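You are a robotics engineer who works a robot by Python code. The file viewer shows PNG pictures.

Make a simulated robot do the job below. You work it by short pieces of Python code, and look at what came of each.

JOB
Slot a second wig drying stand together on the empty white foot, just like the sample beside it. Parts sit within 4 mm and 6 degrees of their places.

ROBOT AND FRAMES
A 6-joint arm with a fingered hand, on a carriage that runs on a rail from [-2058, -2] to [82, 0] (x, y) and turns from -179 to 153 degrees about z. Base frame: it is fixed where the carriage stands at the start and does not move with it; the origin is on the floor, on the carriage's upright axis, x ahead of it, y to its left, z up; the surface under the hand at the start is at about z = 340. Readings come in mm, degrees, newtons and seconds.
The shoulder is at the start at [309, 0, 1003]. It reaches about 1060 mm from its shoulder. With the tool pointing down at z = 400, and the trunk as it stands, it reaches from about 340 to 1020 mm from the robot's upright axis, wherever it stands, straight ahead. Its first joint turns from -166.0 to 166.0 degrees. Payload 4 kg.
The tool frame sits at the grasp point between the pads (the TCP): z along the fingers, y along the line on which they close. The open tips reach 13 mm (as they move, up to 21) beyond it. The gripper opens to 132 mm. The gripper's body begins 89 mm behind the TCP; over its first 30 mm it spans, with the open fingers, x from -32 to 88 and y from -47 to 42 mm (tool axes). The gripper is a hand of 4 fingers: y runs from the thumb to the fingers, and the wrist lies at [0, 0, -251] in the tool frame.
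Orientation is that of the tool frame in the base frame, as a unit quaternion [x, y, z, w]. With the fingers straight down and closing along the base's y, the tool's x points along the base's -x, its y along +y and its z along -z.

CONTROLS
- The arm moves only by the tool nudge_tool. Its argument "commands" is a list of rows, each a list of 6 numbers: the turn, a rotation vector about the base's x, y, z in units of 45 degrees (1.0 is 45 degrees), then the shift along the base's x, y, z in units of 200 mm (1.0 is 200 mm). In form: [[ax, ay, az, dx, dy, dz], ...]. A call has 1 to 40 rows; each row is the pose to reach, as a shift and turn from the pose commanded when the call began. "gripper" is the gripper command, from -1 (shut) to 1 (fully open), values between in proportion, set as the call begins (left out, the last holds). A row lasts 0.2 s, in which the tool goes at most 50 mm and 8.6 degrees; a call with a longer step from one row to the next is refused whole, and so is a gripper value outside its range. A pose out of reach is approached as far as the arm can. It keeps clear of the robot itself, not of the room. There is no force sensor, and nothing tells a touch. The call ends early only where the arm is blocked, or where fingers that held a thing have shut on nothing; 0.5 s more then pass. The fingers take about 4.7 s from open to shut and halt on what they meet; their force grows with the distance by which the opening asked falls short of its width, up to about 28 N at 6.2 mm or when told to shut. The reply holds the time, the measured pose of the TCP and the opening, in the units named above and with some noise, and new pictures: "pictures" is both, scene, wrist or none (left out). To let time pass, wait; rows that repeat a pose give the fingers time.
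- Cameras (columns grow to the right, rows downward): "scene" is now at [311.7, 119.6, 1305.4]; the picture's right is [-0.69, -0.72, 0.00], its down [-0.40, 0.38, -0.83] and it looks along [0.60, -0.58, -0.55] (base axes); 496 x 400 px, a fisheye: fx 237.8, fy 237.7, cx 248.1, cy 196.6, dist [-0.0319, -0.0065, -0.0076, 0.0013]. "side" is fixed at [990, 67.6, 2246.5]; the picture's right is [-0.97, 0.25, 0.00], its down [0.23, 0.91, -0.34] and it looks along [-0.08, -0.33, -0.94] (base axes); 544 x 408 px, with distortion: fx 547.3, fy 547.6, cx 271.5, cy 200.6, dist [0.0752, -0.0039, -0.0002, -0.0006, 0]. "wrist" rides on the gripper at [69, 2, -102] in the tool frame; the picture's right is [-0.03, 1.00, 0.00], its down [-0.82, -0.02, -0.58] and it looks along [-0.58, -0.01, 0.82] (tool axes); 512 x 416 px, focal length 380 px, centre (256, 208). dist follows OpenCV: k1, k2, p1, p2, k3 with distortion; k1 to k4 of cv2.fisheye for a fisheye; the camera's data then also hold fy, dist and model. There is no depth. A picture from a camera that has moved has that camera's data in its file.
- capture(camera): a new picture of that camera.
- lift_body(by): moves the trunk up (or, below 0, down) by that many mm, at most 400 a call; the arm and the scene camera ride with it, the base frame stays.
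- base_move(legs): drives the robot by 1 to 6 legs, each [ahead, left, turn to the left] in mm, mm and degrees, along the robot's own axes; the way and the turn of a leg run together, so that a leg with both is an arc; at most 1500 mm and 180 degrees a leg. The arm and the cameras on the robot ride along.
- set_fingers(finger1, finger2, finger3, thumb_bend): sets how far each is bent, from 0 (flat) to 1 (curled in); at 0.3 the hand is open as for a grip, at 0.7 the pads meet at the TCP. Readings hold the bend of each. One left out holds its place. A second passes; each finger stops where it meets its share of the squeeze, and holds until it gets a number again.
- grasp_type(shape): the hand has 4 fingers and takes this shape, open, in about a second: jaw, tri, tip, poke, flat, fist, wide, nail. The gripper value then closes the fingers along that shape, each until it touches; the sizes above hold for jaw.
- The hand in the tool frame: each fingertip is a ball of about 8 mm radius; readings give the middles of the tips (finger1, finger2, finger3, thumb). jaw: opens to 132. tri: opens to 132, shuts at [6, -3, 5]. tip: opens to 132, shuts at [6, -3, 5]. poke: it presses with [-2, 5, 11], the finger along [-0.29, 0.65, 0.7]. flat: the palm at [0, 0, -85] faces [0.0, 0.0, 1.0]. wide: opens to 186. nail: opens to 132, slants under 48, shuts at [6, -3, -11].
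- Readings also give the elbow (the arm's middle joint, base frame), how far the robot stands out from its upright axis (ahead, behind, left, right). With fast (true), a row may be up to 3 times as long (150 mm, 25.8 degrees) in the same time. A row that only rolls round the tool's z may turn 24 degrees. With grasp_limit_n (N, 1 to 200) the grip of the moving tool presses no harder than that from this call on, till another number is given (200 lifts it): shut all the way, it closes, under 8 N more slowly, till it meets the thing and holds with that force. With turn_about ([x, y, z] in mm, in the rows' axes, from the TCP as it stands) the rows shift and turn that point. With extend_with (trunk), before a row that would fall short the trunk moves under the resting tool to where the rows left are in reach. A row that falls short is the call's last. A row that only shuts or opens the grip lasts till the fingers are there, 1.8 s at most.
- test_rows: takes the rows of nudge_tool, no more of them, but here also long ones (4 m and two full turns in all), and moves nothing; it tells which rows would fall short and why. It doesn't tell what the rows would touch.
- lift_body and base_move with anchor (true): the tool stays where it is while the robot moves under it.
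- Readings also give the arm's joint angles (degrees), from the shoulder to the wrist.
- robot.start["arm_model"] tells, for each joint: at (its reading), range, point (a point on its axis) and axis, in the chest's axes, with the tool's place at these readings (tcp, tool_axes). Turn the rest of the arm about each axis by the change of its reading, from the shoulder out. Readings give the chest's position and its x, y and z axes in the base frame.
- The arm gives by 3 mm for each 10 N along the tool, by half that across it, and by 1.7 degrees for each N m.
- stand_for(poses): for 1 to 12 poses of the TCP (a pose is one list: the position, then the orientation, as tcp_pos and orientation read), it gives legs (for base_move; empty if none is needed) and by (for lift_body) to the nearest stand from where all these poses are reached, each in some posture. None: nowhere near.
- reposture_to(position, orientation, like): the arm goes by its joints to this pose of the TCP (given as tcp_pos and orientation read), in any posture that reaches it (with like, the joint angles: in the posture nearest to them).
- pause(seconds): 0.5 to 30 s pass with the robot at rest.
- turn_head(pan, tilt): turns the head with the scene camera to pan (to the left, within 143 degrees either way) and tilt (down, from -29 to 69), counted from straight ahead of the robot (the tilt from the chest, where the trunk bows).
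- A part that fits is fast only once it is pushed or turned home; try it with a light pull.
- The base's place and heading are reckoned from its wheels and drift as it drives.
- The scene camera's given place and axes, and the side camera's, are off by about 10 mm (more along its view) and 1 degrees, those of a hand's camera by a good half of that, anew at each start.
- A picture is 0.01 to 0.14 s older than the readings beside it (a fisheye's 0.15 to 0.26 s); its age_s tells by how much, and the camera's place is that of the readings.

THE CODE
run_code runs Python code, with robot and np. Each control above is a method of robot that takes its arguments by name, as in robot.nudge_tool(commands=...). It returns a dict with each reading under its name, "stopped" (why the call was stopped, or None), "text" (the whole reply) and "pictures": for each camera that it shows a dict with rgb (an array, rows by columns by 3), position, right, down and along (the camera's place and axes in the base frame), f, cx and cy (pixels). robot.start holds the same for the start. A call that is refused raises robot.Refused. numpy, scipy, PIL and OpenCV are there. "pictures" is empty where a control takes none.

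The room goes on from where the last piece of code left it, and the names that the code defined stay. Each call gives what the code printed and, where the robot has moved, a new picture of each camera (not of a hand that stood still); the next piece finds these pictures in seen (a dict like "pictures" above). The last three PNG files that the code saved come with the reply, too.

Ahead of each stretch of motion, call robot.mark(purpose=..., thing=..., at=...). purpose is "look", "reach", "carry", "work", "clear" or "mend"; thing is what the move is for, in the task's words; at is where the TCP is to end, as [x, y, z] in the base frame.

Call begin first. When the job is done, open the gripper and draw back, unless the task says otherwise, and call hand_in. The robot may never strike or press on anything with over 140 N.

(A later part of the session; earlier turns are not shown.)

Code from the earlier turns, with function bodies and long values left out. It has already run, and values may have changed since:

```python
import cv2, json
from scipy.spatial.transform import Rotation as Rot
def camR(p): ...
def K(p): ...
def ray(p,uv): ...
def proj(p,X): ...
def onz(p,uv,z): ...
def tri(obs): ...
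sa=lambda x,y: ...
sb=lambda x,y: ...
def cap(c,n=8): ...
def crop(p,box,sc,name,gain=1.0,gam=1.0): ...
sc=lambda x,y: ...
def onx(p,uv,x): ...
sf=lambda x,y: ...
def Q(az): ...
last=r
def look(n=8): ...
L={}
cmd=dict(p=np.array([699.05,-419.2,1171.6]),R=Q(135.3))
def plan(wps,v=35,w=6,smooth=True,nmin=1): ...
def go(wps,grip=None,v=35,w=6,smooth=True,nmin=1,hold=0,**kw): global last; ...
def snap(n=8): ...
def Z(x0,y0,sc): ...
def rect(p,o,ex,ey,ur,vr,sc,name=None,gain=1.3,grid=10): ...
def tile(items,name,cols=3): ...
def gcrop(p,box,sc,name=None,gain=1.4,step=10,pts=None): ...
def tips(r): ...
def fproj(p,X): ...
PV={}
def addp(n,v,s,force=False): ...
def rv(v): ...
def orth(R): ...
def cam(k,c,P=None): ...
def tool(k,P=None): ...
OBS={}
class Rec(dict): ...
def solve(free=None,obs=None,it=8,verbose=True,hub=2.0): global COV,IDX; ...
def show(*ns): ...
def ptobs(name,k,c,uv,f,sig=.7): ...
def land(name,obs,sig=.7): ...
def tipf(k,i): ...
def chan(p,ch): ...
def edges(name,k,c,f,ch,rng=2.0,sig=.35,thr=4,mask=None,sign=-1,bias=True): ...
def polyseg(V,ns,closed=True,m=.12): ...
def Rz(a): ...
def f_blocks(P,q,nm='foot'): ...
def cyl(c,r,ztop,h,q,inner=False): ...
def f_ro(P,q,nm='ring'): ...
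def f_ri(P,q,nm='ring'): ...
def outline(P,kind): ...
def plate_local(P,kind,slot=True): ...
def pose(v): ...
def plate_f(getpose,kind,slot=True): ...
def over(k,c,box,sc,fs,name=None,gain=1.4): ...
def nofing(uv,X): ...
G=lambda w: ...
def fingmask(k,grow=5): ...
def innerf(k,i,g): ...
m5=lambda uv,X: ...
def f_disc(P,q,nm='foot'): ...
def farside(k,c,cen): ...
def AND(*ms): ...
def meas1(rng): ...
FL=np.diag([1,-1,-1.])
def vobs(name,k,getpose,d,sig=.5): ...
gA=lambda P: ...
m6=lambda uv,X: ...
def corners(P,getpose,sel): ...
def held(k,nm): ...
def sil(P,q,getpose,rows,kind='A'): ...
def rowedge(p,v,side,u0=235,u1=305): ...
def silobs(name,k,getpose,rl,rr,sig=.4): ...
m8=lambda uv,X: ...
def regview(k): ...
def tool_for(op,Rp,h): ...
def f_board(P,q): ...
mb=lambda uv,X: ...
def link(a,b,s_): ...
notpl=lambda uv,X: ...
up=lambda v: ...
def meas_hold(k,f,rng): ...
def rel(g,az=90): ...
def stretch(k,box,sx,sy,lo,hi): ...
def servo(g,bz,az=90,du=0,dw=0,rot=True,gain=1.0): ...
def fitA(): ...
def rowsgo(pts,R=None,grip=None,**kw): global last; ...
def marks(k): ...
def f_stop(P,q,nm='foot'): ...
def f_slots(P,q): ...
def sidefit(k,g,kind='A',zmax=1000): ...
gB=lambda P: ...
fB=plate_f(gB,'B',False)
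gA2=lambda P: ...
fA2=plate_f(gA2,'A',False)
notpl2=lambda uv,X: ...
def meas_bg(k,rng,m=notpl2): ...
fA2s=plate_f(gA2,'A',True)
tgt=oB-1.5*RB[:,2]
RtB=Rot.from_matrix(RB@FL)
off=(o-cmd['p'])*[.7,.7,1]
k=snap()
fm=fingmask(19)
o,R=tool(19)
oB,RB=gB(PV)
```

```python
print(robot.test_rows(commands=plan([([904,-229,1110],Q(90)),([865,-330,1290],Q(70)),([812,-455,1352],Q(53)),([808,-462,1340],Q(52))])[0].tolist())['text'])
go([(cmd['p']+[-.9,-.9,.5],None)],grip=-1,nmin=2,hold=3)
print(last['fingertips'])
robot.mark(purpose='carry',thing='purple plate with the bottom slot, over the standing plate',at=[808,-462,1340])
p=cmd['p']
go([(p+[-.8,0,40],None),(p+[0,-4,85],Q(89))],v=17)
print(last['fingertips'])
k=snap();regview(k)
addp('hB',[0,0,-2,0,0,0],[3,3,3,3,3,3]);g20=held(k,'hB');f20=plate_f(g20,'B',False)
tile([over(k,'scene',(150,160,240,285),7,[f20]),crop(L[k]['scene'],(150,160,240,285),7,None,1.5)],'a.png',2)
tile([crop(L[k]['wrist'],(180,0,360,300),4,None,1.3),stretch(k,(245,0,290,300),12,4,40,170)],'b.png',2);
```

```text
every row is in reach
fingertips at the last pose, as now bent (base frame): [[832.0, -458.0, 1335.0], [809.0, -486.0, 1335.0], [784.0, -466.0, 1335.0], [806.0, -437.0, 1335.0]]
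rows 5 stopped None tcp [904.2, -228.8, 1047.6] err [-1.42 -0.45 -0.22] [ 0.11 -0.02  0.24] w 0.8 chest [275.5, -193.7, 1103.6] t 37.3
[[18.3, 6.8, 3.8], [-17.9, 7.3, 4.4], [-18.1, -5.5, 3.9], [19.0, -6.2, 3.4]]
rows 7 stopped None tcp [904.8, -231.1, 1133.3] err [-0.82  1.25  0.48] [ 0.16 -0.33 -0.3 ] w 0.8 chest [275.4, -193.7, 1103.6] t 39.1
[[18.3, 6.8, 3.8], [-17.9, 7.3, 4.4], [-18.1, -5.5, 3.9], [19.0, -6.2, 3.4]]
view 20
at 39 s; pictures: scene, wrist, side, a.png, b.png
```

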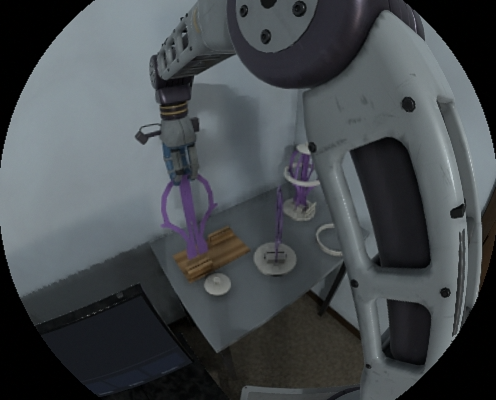

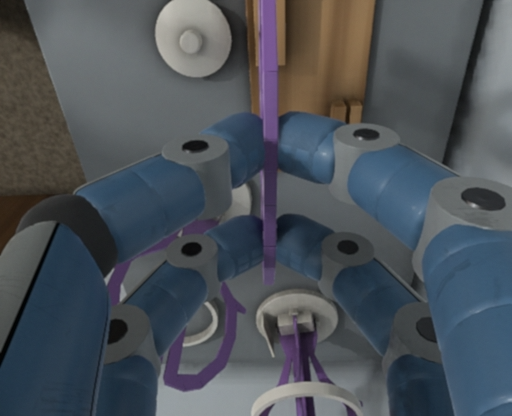

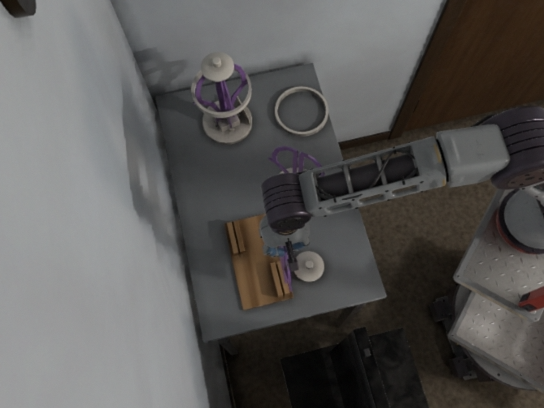

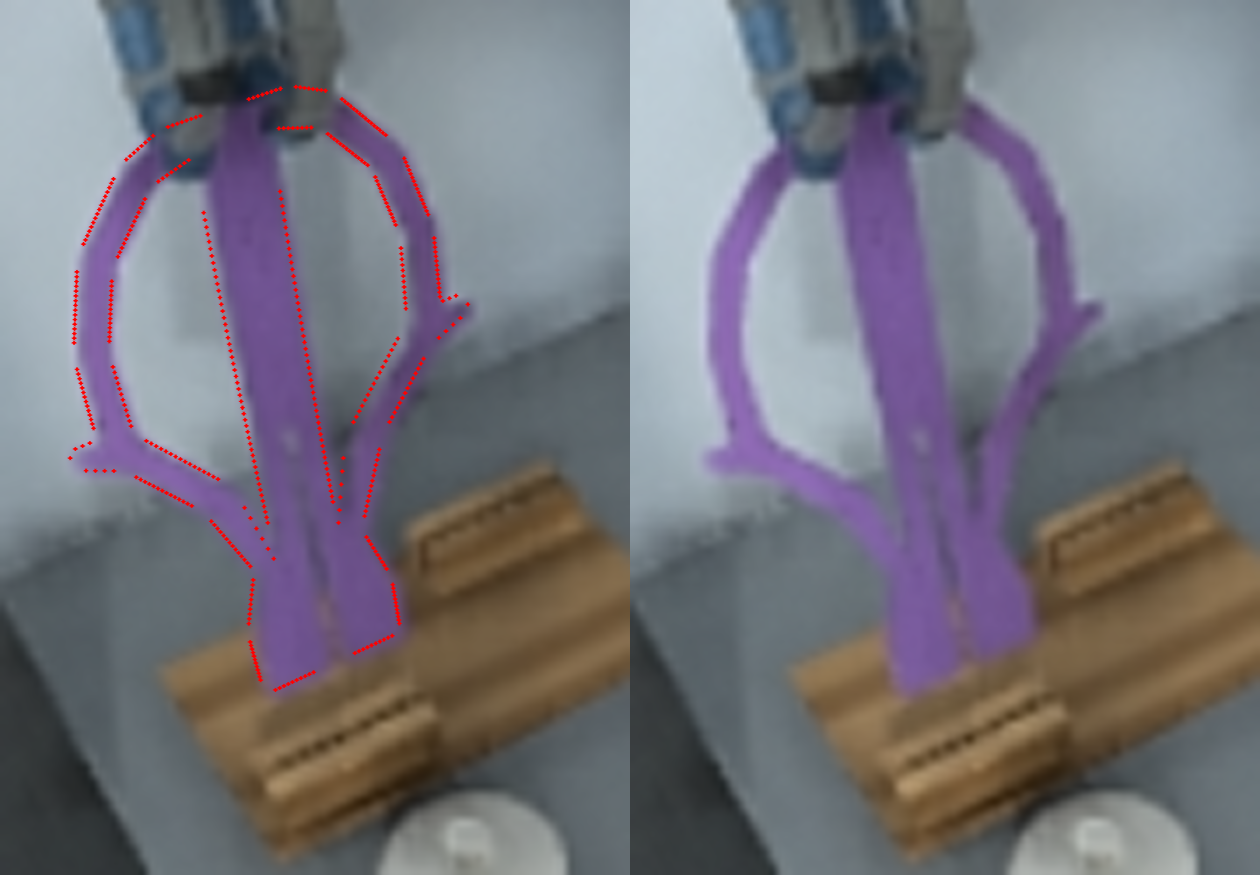

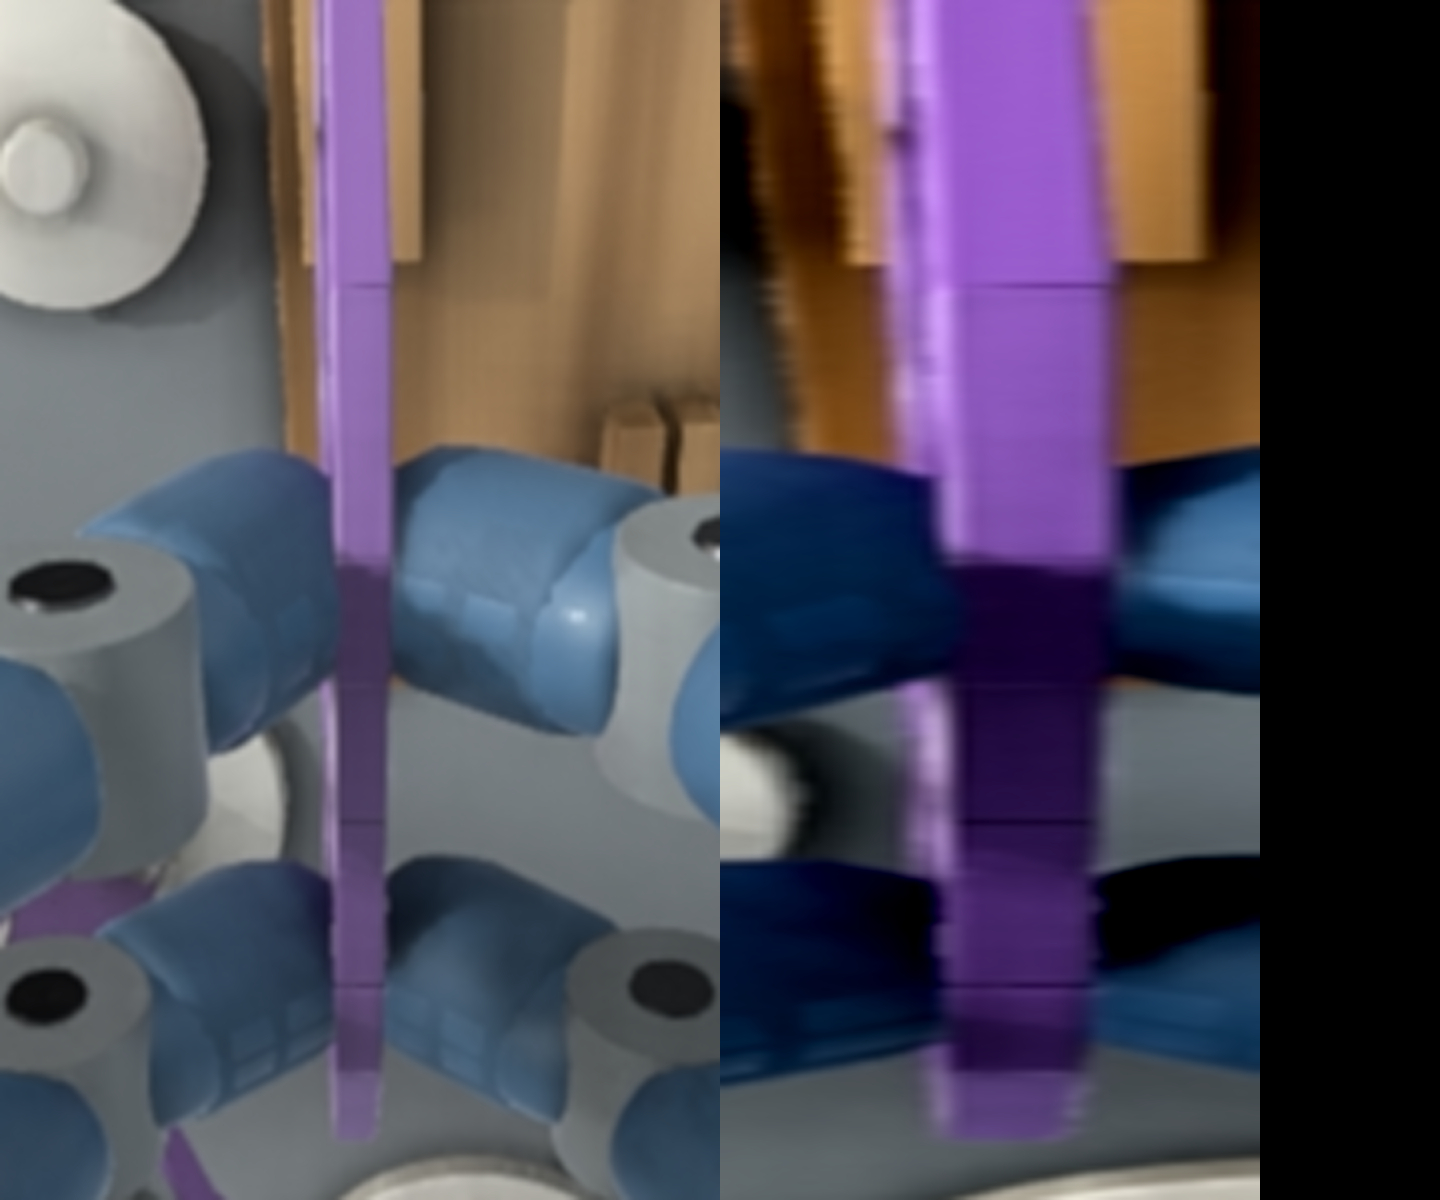

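```python
silobs('hB',20,g20,list(range(2,108,3))+list(range(182,210,3))+list(range(250,280,3)),list(range(2,108,3))+list(range(176,212,3))+list(range(250,280,3)))
vobs('hB',20,g20,dict(n40=71,n22=138.8,n14=170.8,f14=245.8,f22=267.5,f40=284.2),.6)
fm=fingmask(20);PV['n_wrist_20'][:]=PV['n_wrist_19']*.7
for rng in(3,2,1.5):
    edges('board',20,'wrist',f_board,'wood',rng,.5,thr=8,mask=AND(fm,lambda uv,X:((uv[:,0]<254)|(uv[:,0]>290))&(uv[:,1]<108)))
    edges('A2',20,'wrist',fA2s,'pur',rng,thr=5,mask=AND(fm,lambda uv,X:(uv[:,0]>175)&(uv[:,1]>295)))
    edges('hB',20,'scene',f20,'pur',min(rng,2),thr=3,mask=lambda uv,X:(X[:,2]<1110))
    solve(['hB','n_wrist_20','pl_H'],verbose=False)
show('hB','n_wrist_20','pl_H');print(OBS['hBsil@wrist20'](PV),OBS['hBv@wrist20'](PV))
o,R=g20(PV);rect(cam(20,'scene'),o,R[:,0],R[:,2],(-100,100),(-300,10),3,'c.png');
oA2,RA2=gA2(PV);F=PV['foot'];H=PV['pl_H'][0]
tp,tR=tool_for(oA2+[0,0,H+12],Rz(F[3]),PV['hB']);print(tp)
go([([895,-255,1215],Q(83)),([865,-330,1310],Q(70)),(tp+[8,20,8],Q(56)),(tp,tR)],v=32,w=6)
k=snap();regview(k);print(tool(k)[0]-cmd['p'],L[k]['scene']['position'])
g=held(k,'hB');f=plate_f(g,'B',False)
tile([over(k,'scene',(235,70,335,270),5,[f,fA2]),crop(L[k]['scene'],(235,70,335,270),5,None,1.5),over(k,'side',(255,60,345,220),6,[f,fA2])],'a.png',3)
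tile([over(k,'wrist',(160,0,380,130),4,[f_blocks,f_disc,fA2]),crop(L[k]['wrist'],(160,0,380,130),4,None,1.3)],'b.png',1);
```

```text
hB [-1.8   0.48 -1.6   0.87  0.29  0.94] +- [0.18 0.02 0.31 0.01 0.08 0.03]
n_wrist_20 [-0.69  0.39 -0.79 -0.28 -0.16  0.14] +- [0.35 0.24 0.28 0.05 0.05 0.05]
pl_H [278.67] +- [0.46]
[ 0.91  1.02  1.05  1.08 -0.43 -0.62 -0.58 -0.58 -0.61 -0.82 -1.24 -1.24 -0.74 -0.38 -0.21 -0.16 -0.12 -0.05 -0.06  0.05  0.06  0.24  1.31  0.45
  0.46  0.55  0.65  0.69  0.78  0.56 -0.63 -0.46 -0.51 -0.35 -0.25 -0.19  1.14  0.07 -0.16 -0.09 -0.11  0.09  0.28  0.79  0.64  0.32 -4.22 -5.56
 -7.1  -6.7   0.36  0.46  0.   -1.66 -1.4  -0.9  -0.18  0.03  0.17  0.18  0.32  0.36 -0.41 -0.39 -0.39 -0.34 -0.25 -0.2  -0.01 -0.02  0.09  0.27
  0.28 -0.63 -0.62 -0.66 -0.52 -0.53 -0.49 -0.02 -0.2  -0.32 -0.26 -0.26 -0.31 -0.37 -0.34 -0.31 -0.29 -0.3  -0.34 -0.24  2.1   1.94  1.76  1.73
  1.65  1.44  1.41  1.07  0.98  1.05  2.57  0.85 -0.64 -0.64 -0.86  0.12  0.18  0.18 -0.18 -0.83 -1.18 -0.26] [ 0.66  0.64  0.24 -2.47 -1.93 -2.79]
[ 808.81 -460.65 1341.87]
rows 15 stopped None tcp [808.8, -462.7, 1339.6] err [-0.01 -2.05 -2.27] [-0.27  0.    0.08] w 0.8 chest [275.5, -193.7, 1103.6] t 42.6
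view 21
[-1.44 -0.93 -2.12] [ 439.7  -70.3 1402.3]
at 43 s; pictures: scene, wrist, side, c.png, a.png, b.png
```

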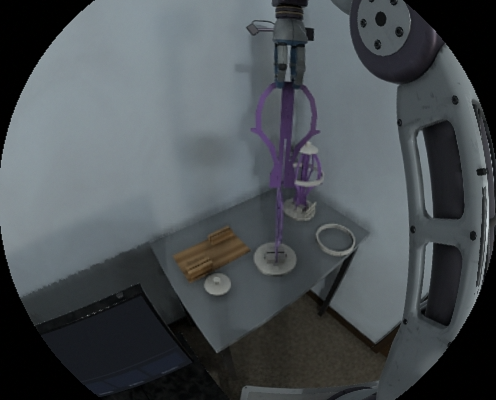

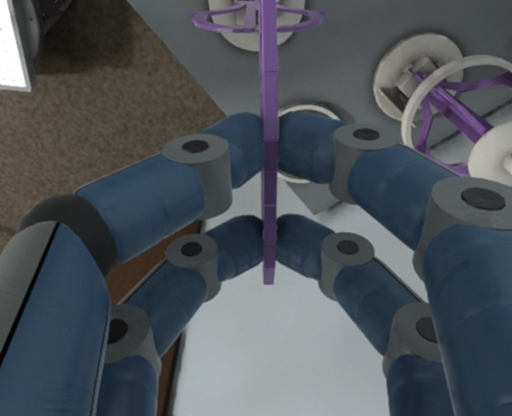

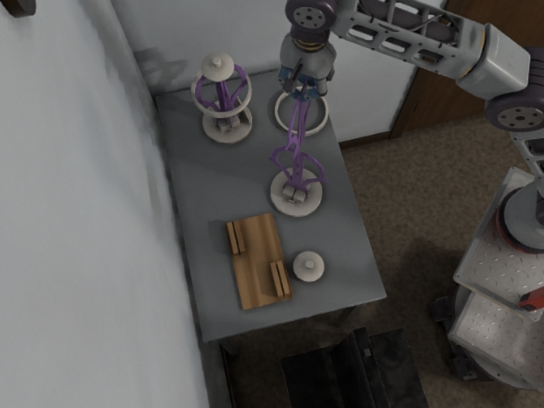

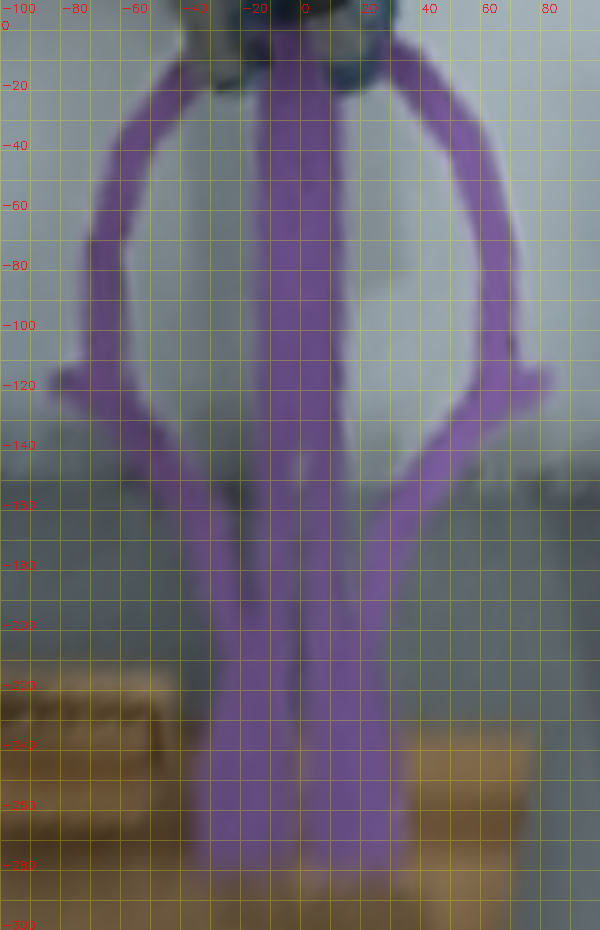

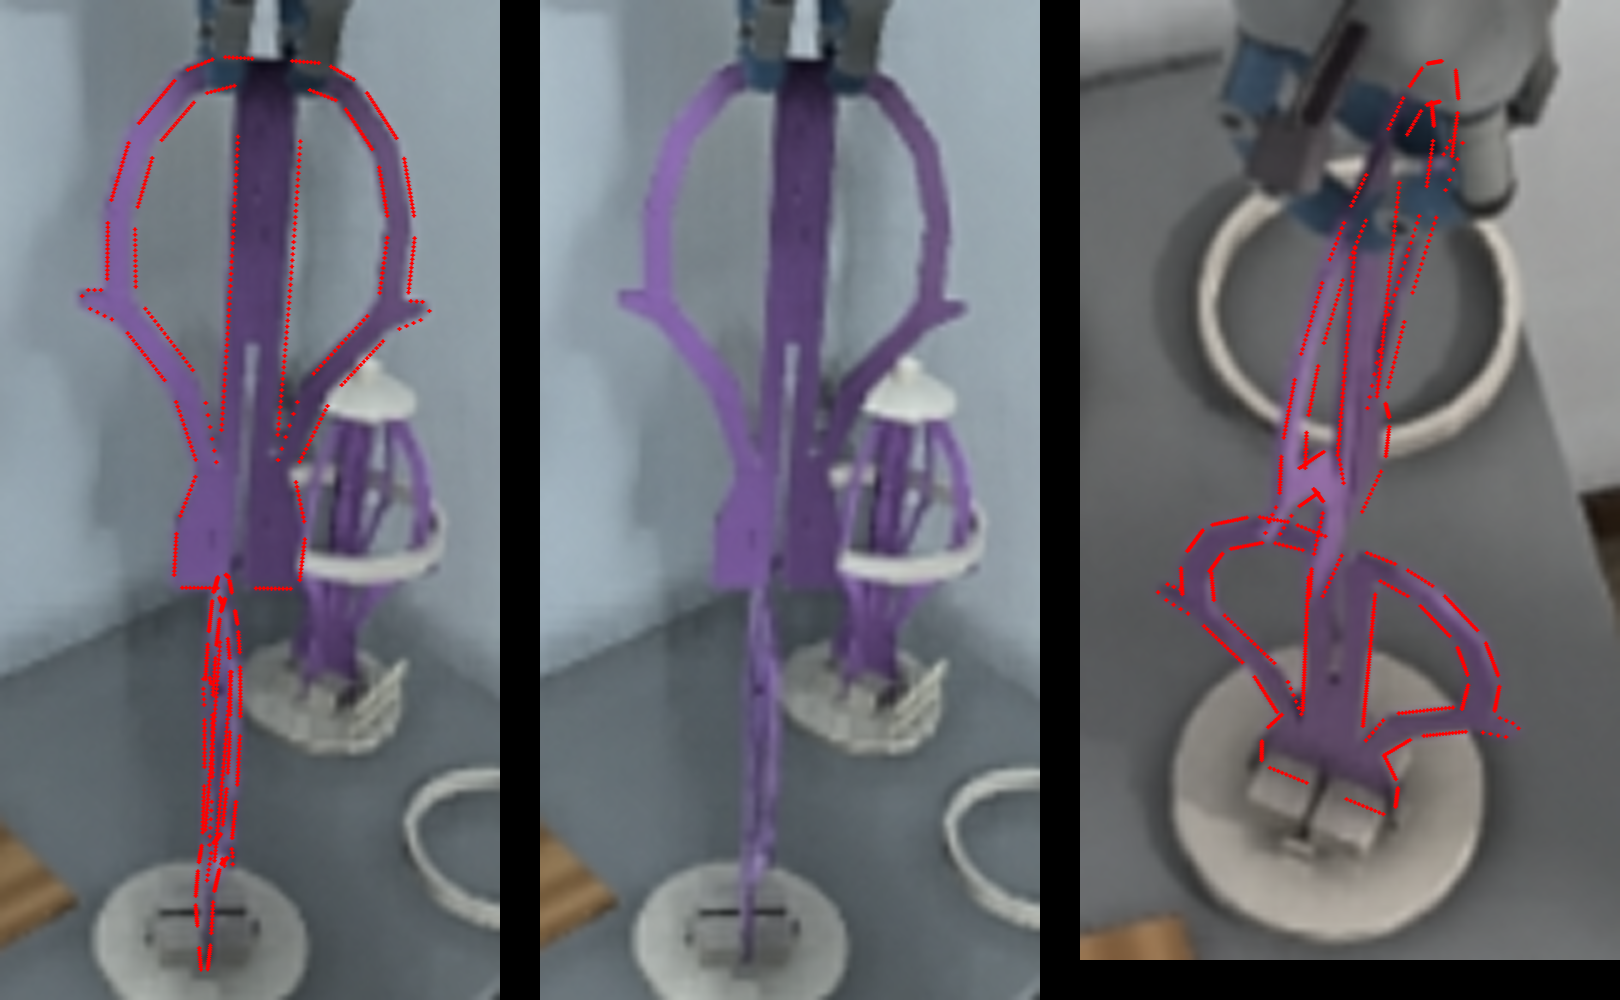

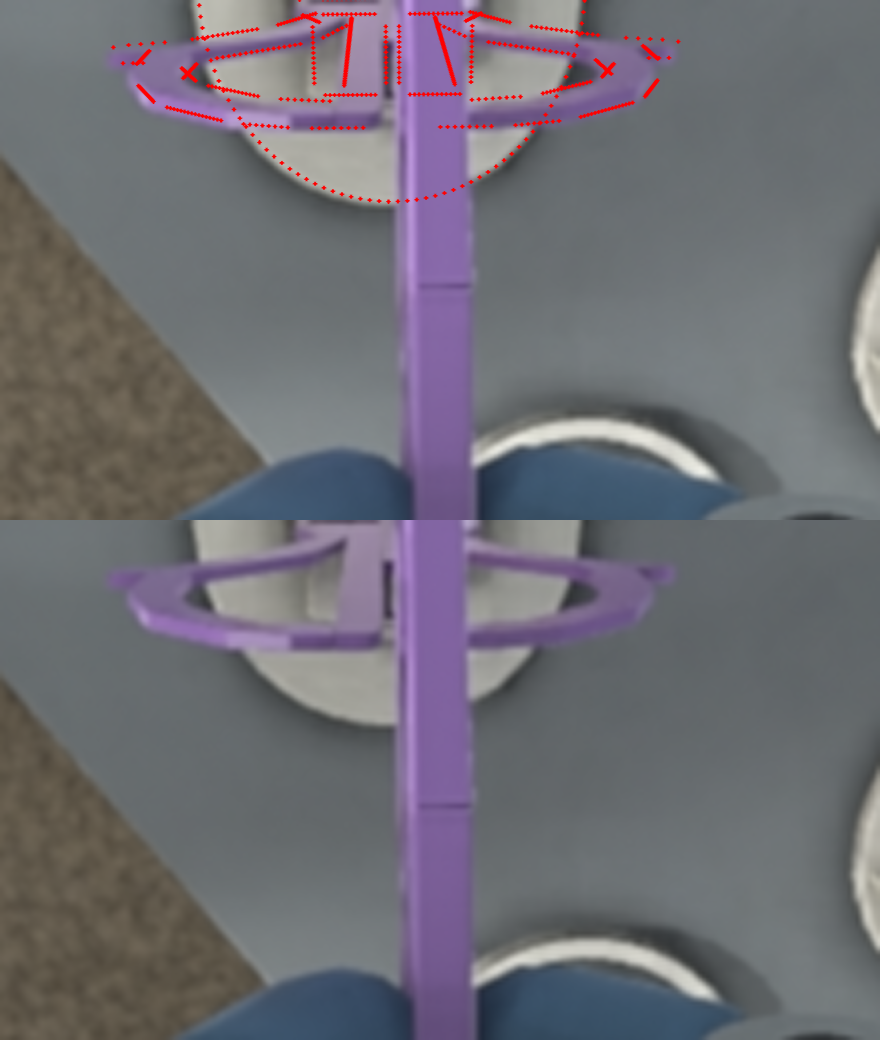

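```python
silobs('hB',20,g20,list(range(2,108,3))+list(range(182,210,3)),list(range(2,108,3))+list(range(176,212,3))+list(range(250,280,3)))
notB=lambda uv,X:(uv[:,0]<256)|(uv[:,0]>282)
def measB(k,rng,h='hB'):
    g=held(k,h);f=plate_f(g,'B',False);zt=tool(k)[0][2];fm=fingmask(k)
    def notpur(uv,X):
        m=cv2.dilate((chan(L[k]['wrist'],'pur')>12).astype(np.uint8),np.ones((5,5),np.uint8));return m[np.clip(uv[:,1].round().astype(int),0,415),np.clip(uv[:,0].round().astype(int),0,511)]==0
    edges('A2',k,'wrist',fA2,'pur',rng,thr=5,mask=AND(notB,up(108)))
    edges('disc',k,'wrist',f_disc,'lum',rng,.5,thr=10,mask=AND(notB,notpur,up(108),farside(k,'wrist',PV['foot'])))
    edges('blk',k,'wrist',f_blocks,'lum',1.2,.5,thr=6,mask=AND(notB,notpur),sign=0,bias=False)
    for nm,ff in(('ro',f_ro),('ri',f_ri)): edges(nm,k,'wrist',ff,'lum',rng,1,thr=10,mask=AND(fm,notpur,notB))
    edges('hB',k,'scene',f,'pur',min(rng,2),thr=3,mask=lambda uv,X:(X[:,2]<zt-20)&(X[:,2]>812)&~((uv[:,0]>290)&(uv[:,1]>142)&(uv[:,1]<222))&~((abs(uv[:,0]-279)<6)&(uv[:,1]>183)))
    edges('hB',k,'side',f,'pur',1.5,.6,thr=5,mask=lambda uv,X:(X[:,2]<zt-60)&(uv[:,1]<143))
    return g,f
def relB(g):
    o,R=g(PV);F=PV['foot'];RF=Rz(F[3]);H=PV['pl_H'][0];oa,Ra=gA2(PV)
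    rel(g,0)
    for nm,pa in(('A top',oa),('A mid',oa-Ra[:,2]*139)):
        pb=o+R[:,2]*(pa[2]-o[2])/R[2,2];print(nm,(pa-F[:3])@RF,'B axis minus A',(pb-pa)@RF,'B bottom above',(o-R[:,2]*H)[2]-pa[2])
for rng in(2.5,1.5,1.5):
    g,f=measB(21,rng);edges('A2',20,'scene',fA2,'pur',1.2,.6,thr=4,mask=lambda uv,X:X[:,2]>830);solve(['hB','n_wrist_20','n_wrist_21','pl_H'],verbose=False)
relB(g)
solve(verbose=False,it=3)
show('wrist','scene','side','foot','hB','A2','pl_H','n_wrist_20','n_wrist_21');relB(g);print('tool-cmd',tool(21)[0]-cmd['p'])
print({o:round(float(np.sqrt(np.mean(OBS[o](PV)**2))),1) for o in OBS if o[-2:] in('20','21') and len(OBS[o](PV))})
o,R=g(PV);rect(cam(21,'scene'),o,R[:,0],R[:,2],(-50,50),(-310,-120),6,'c.png');
```

```text
top [  5.94  -1.15 542.17] bottom [  5.    -2.36 262.52] rot [-0.25  0.19  0.13]
A top [  6.04  -0.38 253.5 ] B axis minus A [-1.07 -2.01  0.  ] B bottom above 9.02179391381378
A mid [  3.3   -0.01 114.53] B axis minus A [ 1.2  -2.99  0.  ] B bottom above 147.99427297991963
wrist [-2.64  1.05  3.76 -0.77  0.73  0.42] +- [0.22 0.49 0.85 0.05 0.07 0.1 ]
scene [ 4.64 -8.08 -5.08  0.72 -0.19 -0.05] +- [1.21 1.07 1.36 0.07 0.1  0.07]
side [-2.56 -1.56  3.65 -0.1   0.65  0.35] +- [1.42 1.34 2.65 0.05 0.06 0.11]
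foot [ 803.86 -466.69  798.38   52.23] +- [0.41 0.43 0.98 0.11]
hB [-1.19  0.39 -2.41  0.81  0.2   1.05] +- [0.42 0.15 0.86 0.05 0.07 0.12]
A2 [ 807.99 -461.83 1052.57    1.28   -0.11  142.4 ] +- [0.37 0.41 0.88 0.05 0.06 0.11]
pl_H [280.33] +- [0.63]
n_wrist_20 [-0.52 -0.07 -0.58 -0.16 -0.16  0.14] +- [0.51 0.42 0.39 0.07 0.07 0.06]
n_wrist_21 [ 1.44 -0.14 -0.    0.   -0.04  0.01] +- [0.55 0.44 0.54 0.06 0.06 0.06]
top [  5.8   -1.23 543.79] bottom [  4.26  -2.51 263.47] rot [-0.26  0.31  0.19]
A top [  6.37  -0.29 254.19] B axis minus A [-2.16 -2.27  0.  ] B bottom above 9.283199356267005
A mid [  3.27  -0.02 115.22] B axis minus A [ 0.18 -3.17  0.  ] B bottom above 148.2481578687366
tool-cmd [ 0.   -1.07 -2.12]
{'hBsil@wrist20': 0.7, 'hBv@wrist20': 0.9, 'board@wrist20': 0.4, 'A2@wrist20': 0.5, 'hB@scene20': 0.4, 'A2@wrist21': 0.9, 'disc@wrist21': 0.4, 'blk@wrist21': 0.6, 'ro@wrist21': 0.6, 'ri@wrist21': 0.4, 'hB@scene21': 0.5, 'hB@side21': 0.6, 'A2@scene20': 0.8}
at 43 s; pictures: c.png
```

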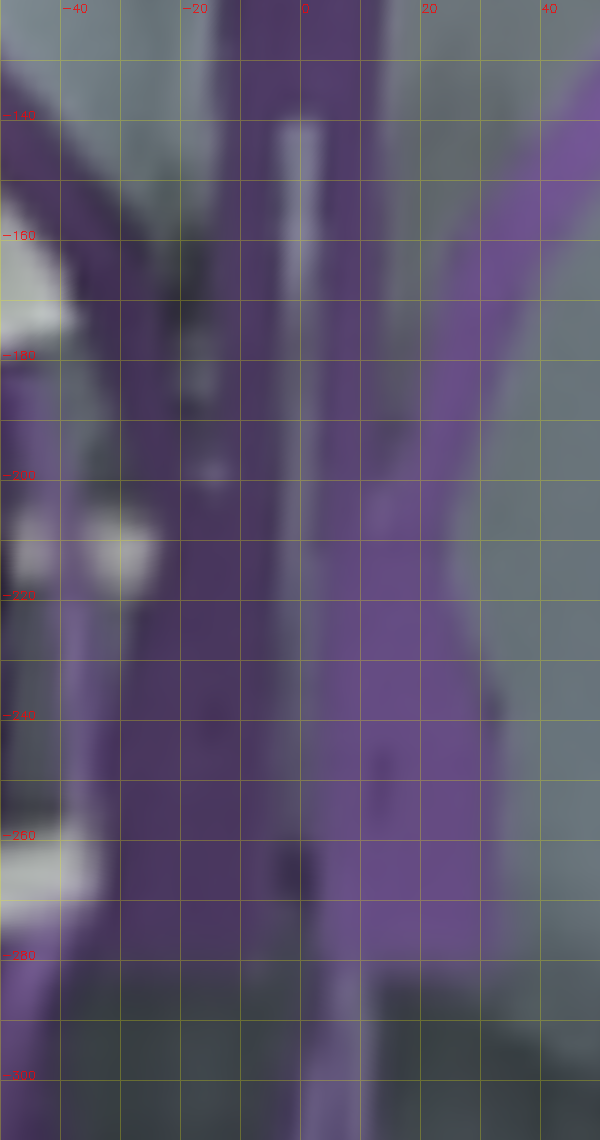

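```python
robot.mark(purpose='work',thing='slot the second plate down through the first into the foot',at=[804,-466,1050])
tp1,tR=servo(g,258,az=0,du=5.8,dw=-.4);tp,tR=servo(g,241,az=0,du=5.6,dw=-.4)
go([(tp1,tR),(tp,tR)],v=5,smooth=False)
def fitB(h='hB',free=()):
    k=snap();regview(k);PV[f'n_wrist_{k}'][:]=PV[f'n_wrist_{k-1}']*.7
    for rng in(2.5,1.5,1.5): g,f=measB(k,rng,h);solve([f'n_wrist_{k}',*free],verbose=False)
    show(f'n_wrist_{k}');relB(g);print('tool-cmd',tool(k)[0]-cmd['p'])
    print({o:round(float(np.sqrt(np.mean(OBS[o](PV)**2))),1) for o in OBS if o.endswith(str(k)) and len(OBS[o](PV))})
    tile([over(k,'scene',(235,110,335,285),5,[f,fA2]),crop(L[k]['scene'],(235,110,335,285),5,None,1.5),crop(L[k]['side'],(255,80,345,225),6,None,1.4)],'a.png',3)
    tile([over(k,'wrist',(130,0,400,140),4,[f_blocks,f_disc,fA2]),crop(L[k]['wrist'],(130,0,400,140),4,None,1.3)],'b.png',1)
    return k,g
k,g=fitB()
```

```text
rows 5 stopped None tcp [807.6, -460.8, 1318.1] err [-0.43 -0.51 -1.32] [-0.11  0.14 -0.25] w 0.8 chest [275.5, -193.8, 1103.6] t 43.8
view 22
n_wrist_22 [ 1.   -1.34  3.08  0.1  -0.14 -0.12] +- [0.16 0.16 0.17 0.02 0.03 0.04]
top [  5.34   0.87 525.93] bottom [  6.99   2.27 245.61] rot [ 0.29 -0.34 -0.41]
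A top [  6.37  -0.29 254.19] B axis minus A [0.57 2.52 0.  ] B bottom above -8.573196328231461
A mid [  3.27  -0.02 115.22] B axis minus A [4.49 2.94 0.  ] B bottom above 130.39176218423813
tool-cmd [-1.16 -0.47  2.49]
{'A2@wrist22': 1.3, 'disc@wrist22': 0.8, 'blk@wrist22': 0.8, 'ro@wrist22': 0.4, 'ri@wrist22': 0.4, 'hB@scene22': 0.9, 'hB@side22': 0.6}
at 44 s; pictures: scene, wrist, side, a.png, b.png
```

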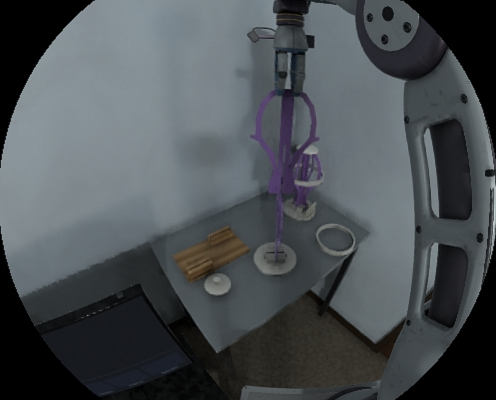

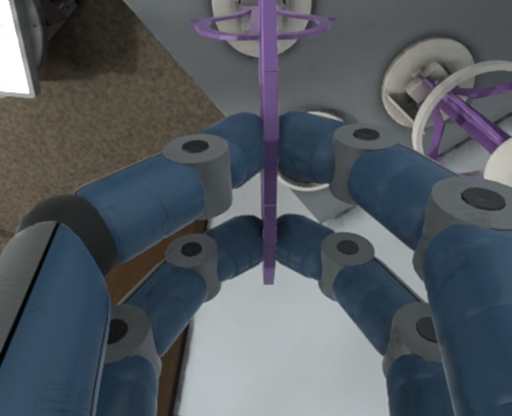

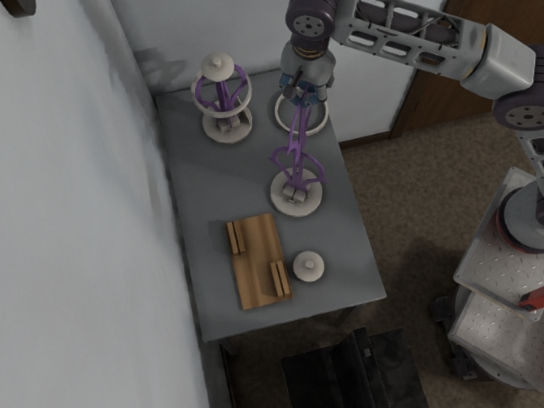

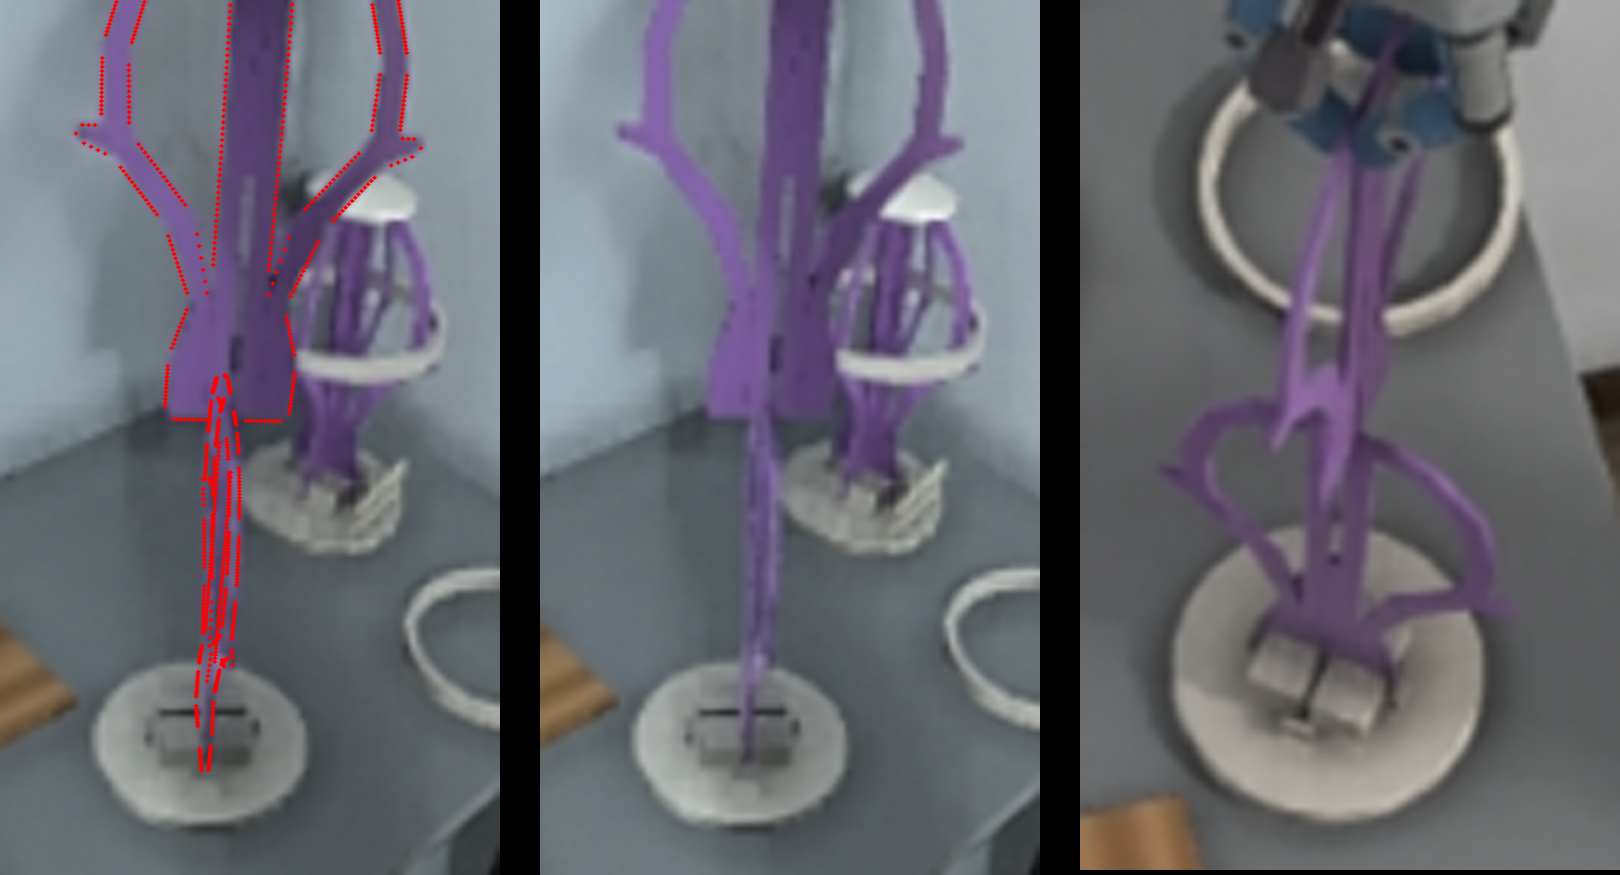

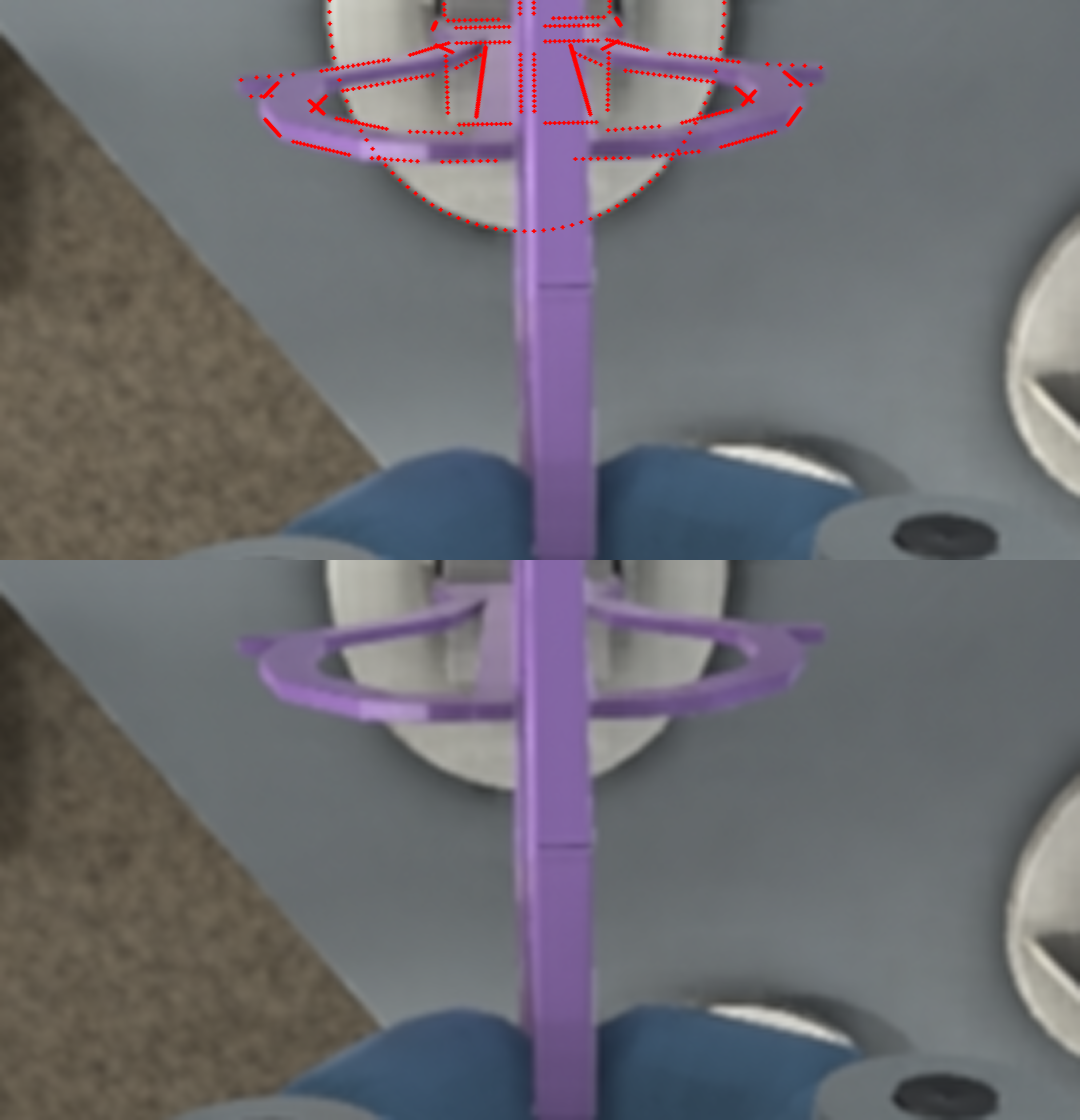

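```python
def plsig(k):
    I=chan(L[k]['wrist'],'lum');c=I[:,268:274].mean(1);out=[]
    for v0 in(71,205,246):
        j=v0-6+c[v0-6:v0+12].argmin();a,b,d=c[j-1:j+2];out.append(j+(a-d)/(2*(a-2*b+d)))
    p=L[k]['wrist'];return np.array(out),np.array([np.nanmean([rowedge(p,v,sd) for v in vs]) for sd,vs in((-1,range(62,100,2)),(-1,range(184,208,2)),(1,range(60,105,2)),(1,range(178,210,2)),(1,range(256,280,2)))])
for kk in(20,21,22): print(plsig(kk))
addp('hB22',PV['hB'],[.2,.3,.2,.7,.2,.5],True);addp('A3',PV['A2'],3,True)
wo=[o for o in OBS if o.endswith('wrist22')]
solve(['n_wrist_22'],obs=wo);show('n_wrist_22');relB(g)
o,R=g(PV);addp('P22',[*o,0,0,52.2],[3,3,5,1,1,1],True);fq=plate_f(lambda P:pose(P['P22']),'B',False);zt=o[2]
for _ in range(2):
    edges('P22',22,'scene',fq,'pur',1.5,thr=3,mask=lambda uv,X:(X[:,2]<zt-20)&~((uv[:,0]>290)&(uv[:,1]>142)&(uv[:,1]<222))&~((abs(uv[:,0]-279)<6)&(uv[:,1]>183)))
    edges('P22',22,'side',fq,'pur',1.5,.6,thr=5,mask=lambda uv,X:(X[:,2]<zt-60)&(uv[:,1]<143));solve(['P22'])
relB(lambda P:pose(P['P22']));del OBS['P22@scene22'],OBS['P22@side22']
```

```text
(array([ 71.  , 205.03, 258.18]), array([258.57, 260.14, 277.41, 275.46, 274.22]))
(array([ 71.07, 197.33, 246.03]), array([259.86, 262.97, 277.45, 275.01, 273.61]))
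(array([ 71.08, 202.52, 246.03]), array([258.94, 261.36, 277.47, 275.26, 273.66]))
{'A2@wrist22': 0.9, 'disc@wrist22': 0.3, 'blk@wrist22': 0.5, 'ro@wrist22': 0.4, 'ri@wrist22': 0.4}
n_wrist_22 [ 1.62 -0.99 -0.14 -0.02  0.01 -0.09] +- [0.27 0.22 0.43 0.03 0.04 0.04]
top [  6.01   0.59 522.72] bottom [  6.71   2.2  242.4 ] rot [ 0.33 -0.14 -0.37]
A top [  6.37  -0.29 254.19] B axis minus A [0.31 2.42 0.  ] B bottom above -11.788163470318977
A mid [  3.27  -0.02 115.22] B axis minus A [3.77 2.94 0.  ] B bottom above 127.17679504215062
{'P22@scene22': 0.5, 'P22@side22': 0.7}
{'P22@scene22': 0.5, 'P22@side22': 0.7}
top [  5.26   0.79 526.79] bottom [  5.71   2.11 246.46] rot [ 0.27 -0.09 -0.09]
A top [  6.37  -0.29 254.19] B axis minus A [-0.68  2.37  0.  ] B bottom above -7.726626859616772
A mid [  3.27  -0.02 115.22] B axis minus A [2.65 2.76 0.  ] B bottom above 131.23833165285282
at 44 s; pictures: none, as the robot has not moved
```

```python
print(L[22]['scene']['position'],L[22]['scene']['age_s'],L[22]['wrist']['age_s'],L[22]['side']['age_s'],L[22]['scene']['std'],L[21]['scene']['std'])
k,g=fitB()
print(L[k]['scene']['position'],L[k]['scene']['age_s'],L[k]['wrist']['position'],L[22]['wrist']['position'])
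for c in('scene','side','wrist'): print(c,np.percentile(abs(L[k][c]['f32']-L[22][c]['f32']),[50,99,99.9,100]))
```

```text
[ 439.6  -70.3 1402.3] 0.219 0.04 0.05 0.6566830238693993 0.6566416982546782
view 23
n_wrist_23 [ 0.96 -1.37  3.13  0.11 -0.15 -0.13] +- [0.16 0.16 0.17 0.02 0.03 0.04]
top [  5.29   0.89 525.98] bottom [  6.99   2.27 245.66] rot [ 0.28 -0.35 -0.42]
A top [  6.37  -0.29 254.19] B axis minus A [0.57 2.52 0.  ] B bottom above -8.52262978674662
A mid [  3.27  -0.02 115.22] B axis minus A [4.52 2.94 0.  ] B bottom above 130.44232872572297
tool-cmd [-1.2  -0.49  2.54]
{'A2@wrist23': 1.3, 'disc@wrist23': 0.8, 'blk@wrist23': 0.8, 'ro@wrist23': 0.3, 'ri@wrist23': 0.4, 'hB@scene23': 0.9, 'hB@side23': 0.6}
[ 439.6  -70.3 1402.3] 0.219 [ 848.8 -404.9 1420.5] [ 848.8 -404.9 1420.5]
scene [0.25 1.   1.25 1.88]
side [0.25 1.   1.25 2.  ]
wrist [0.75 1.94 2.44 3.12]
at 44 s; pictures: a.png, b.png
```

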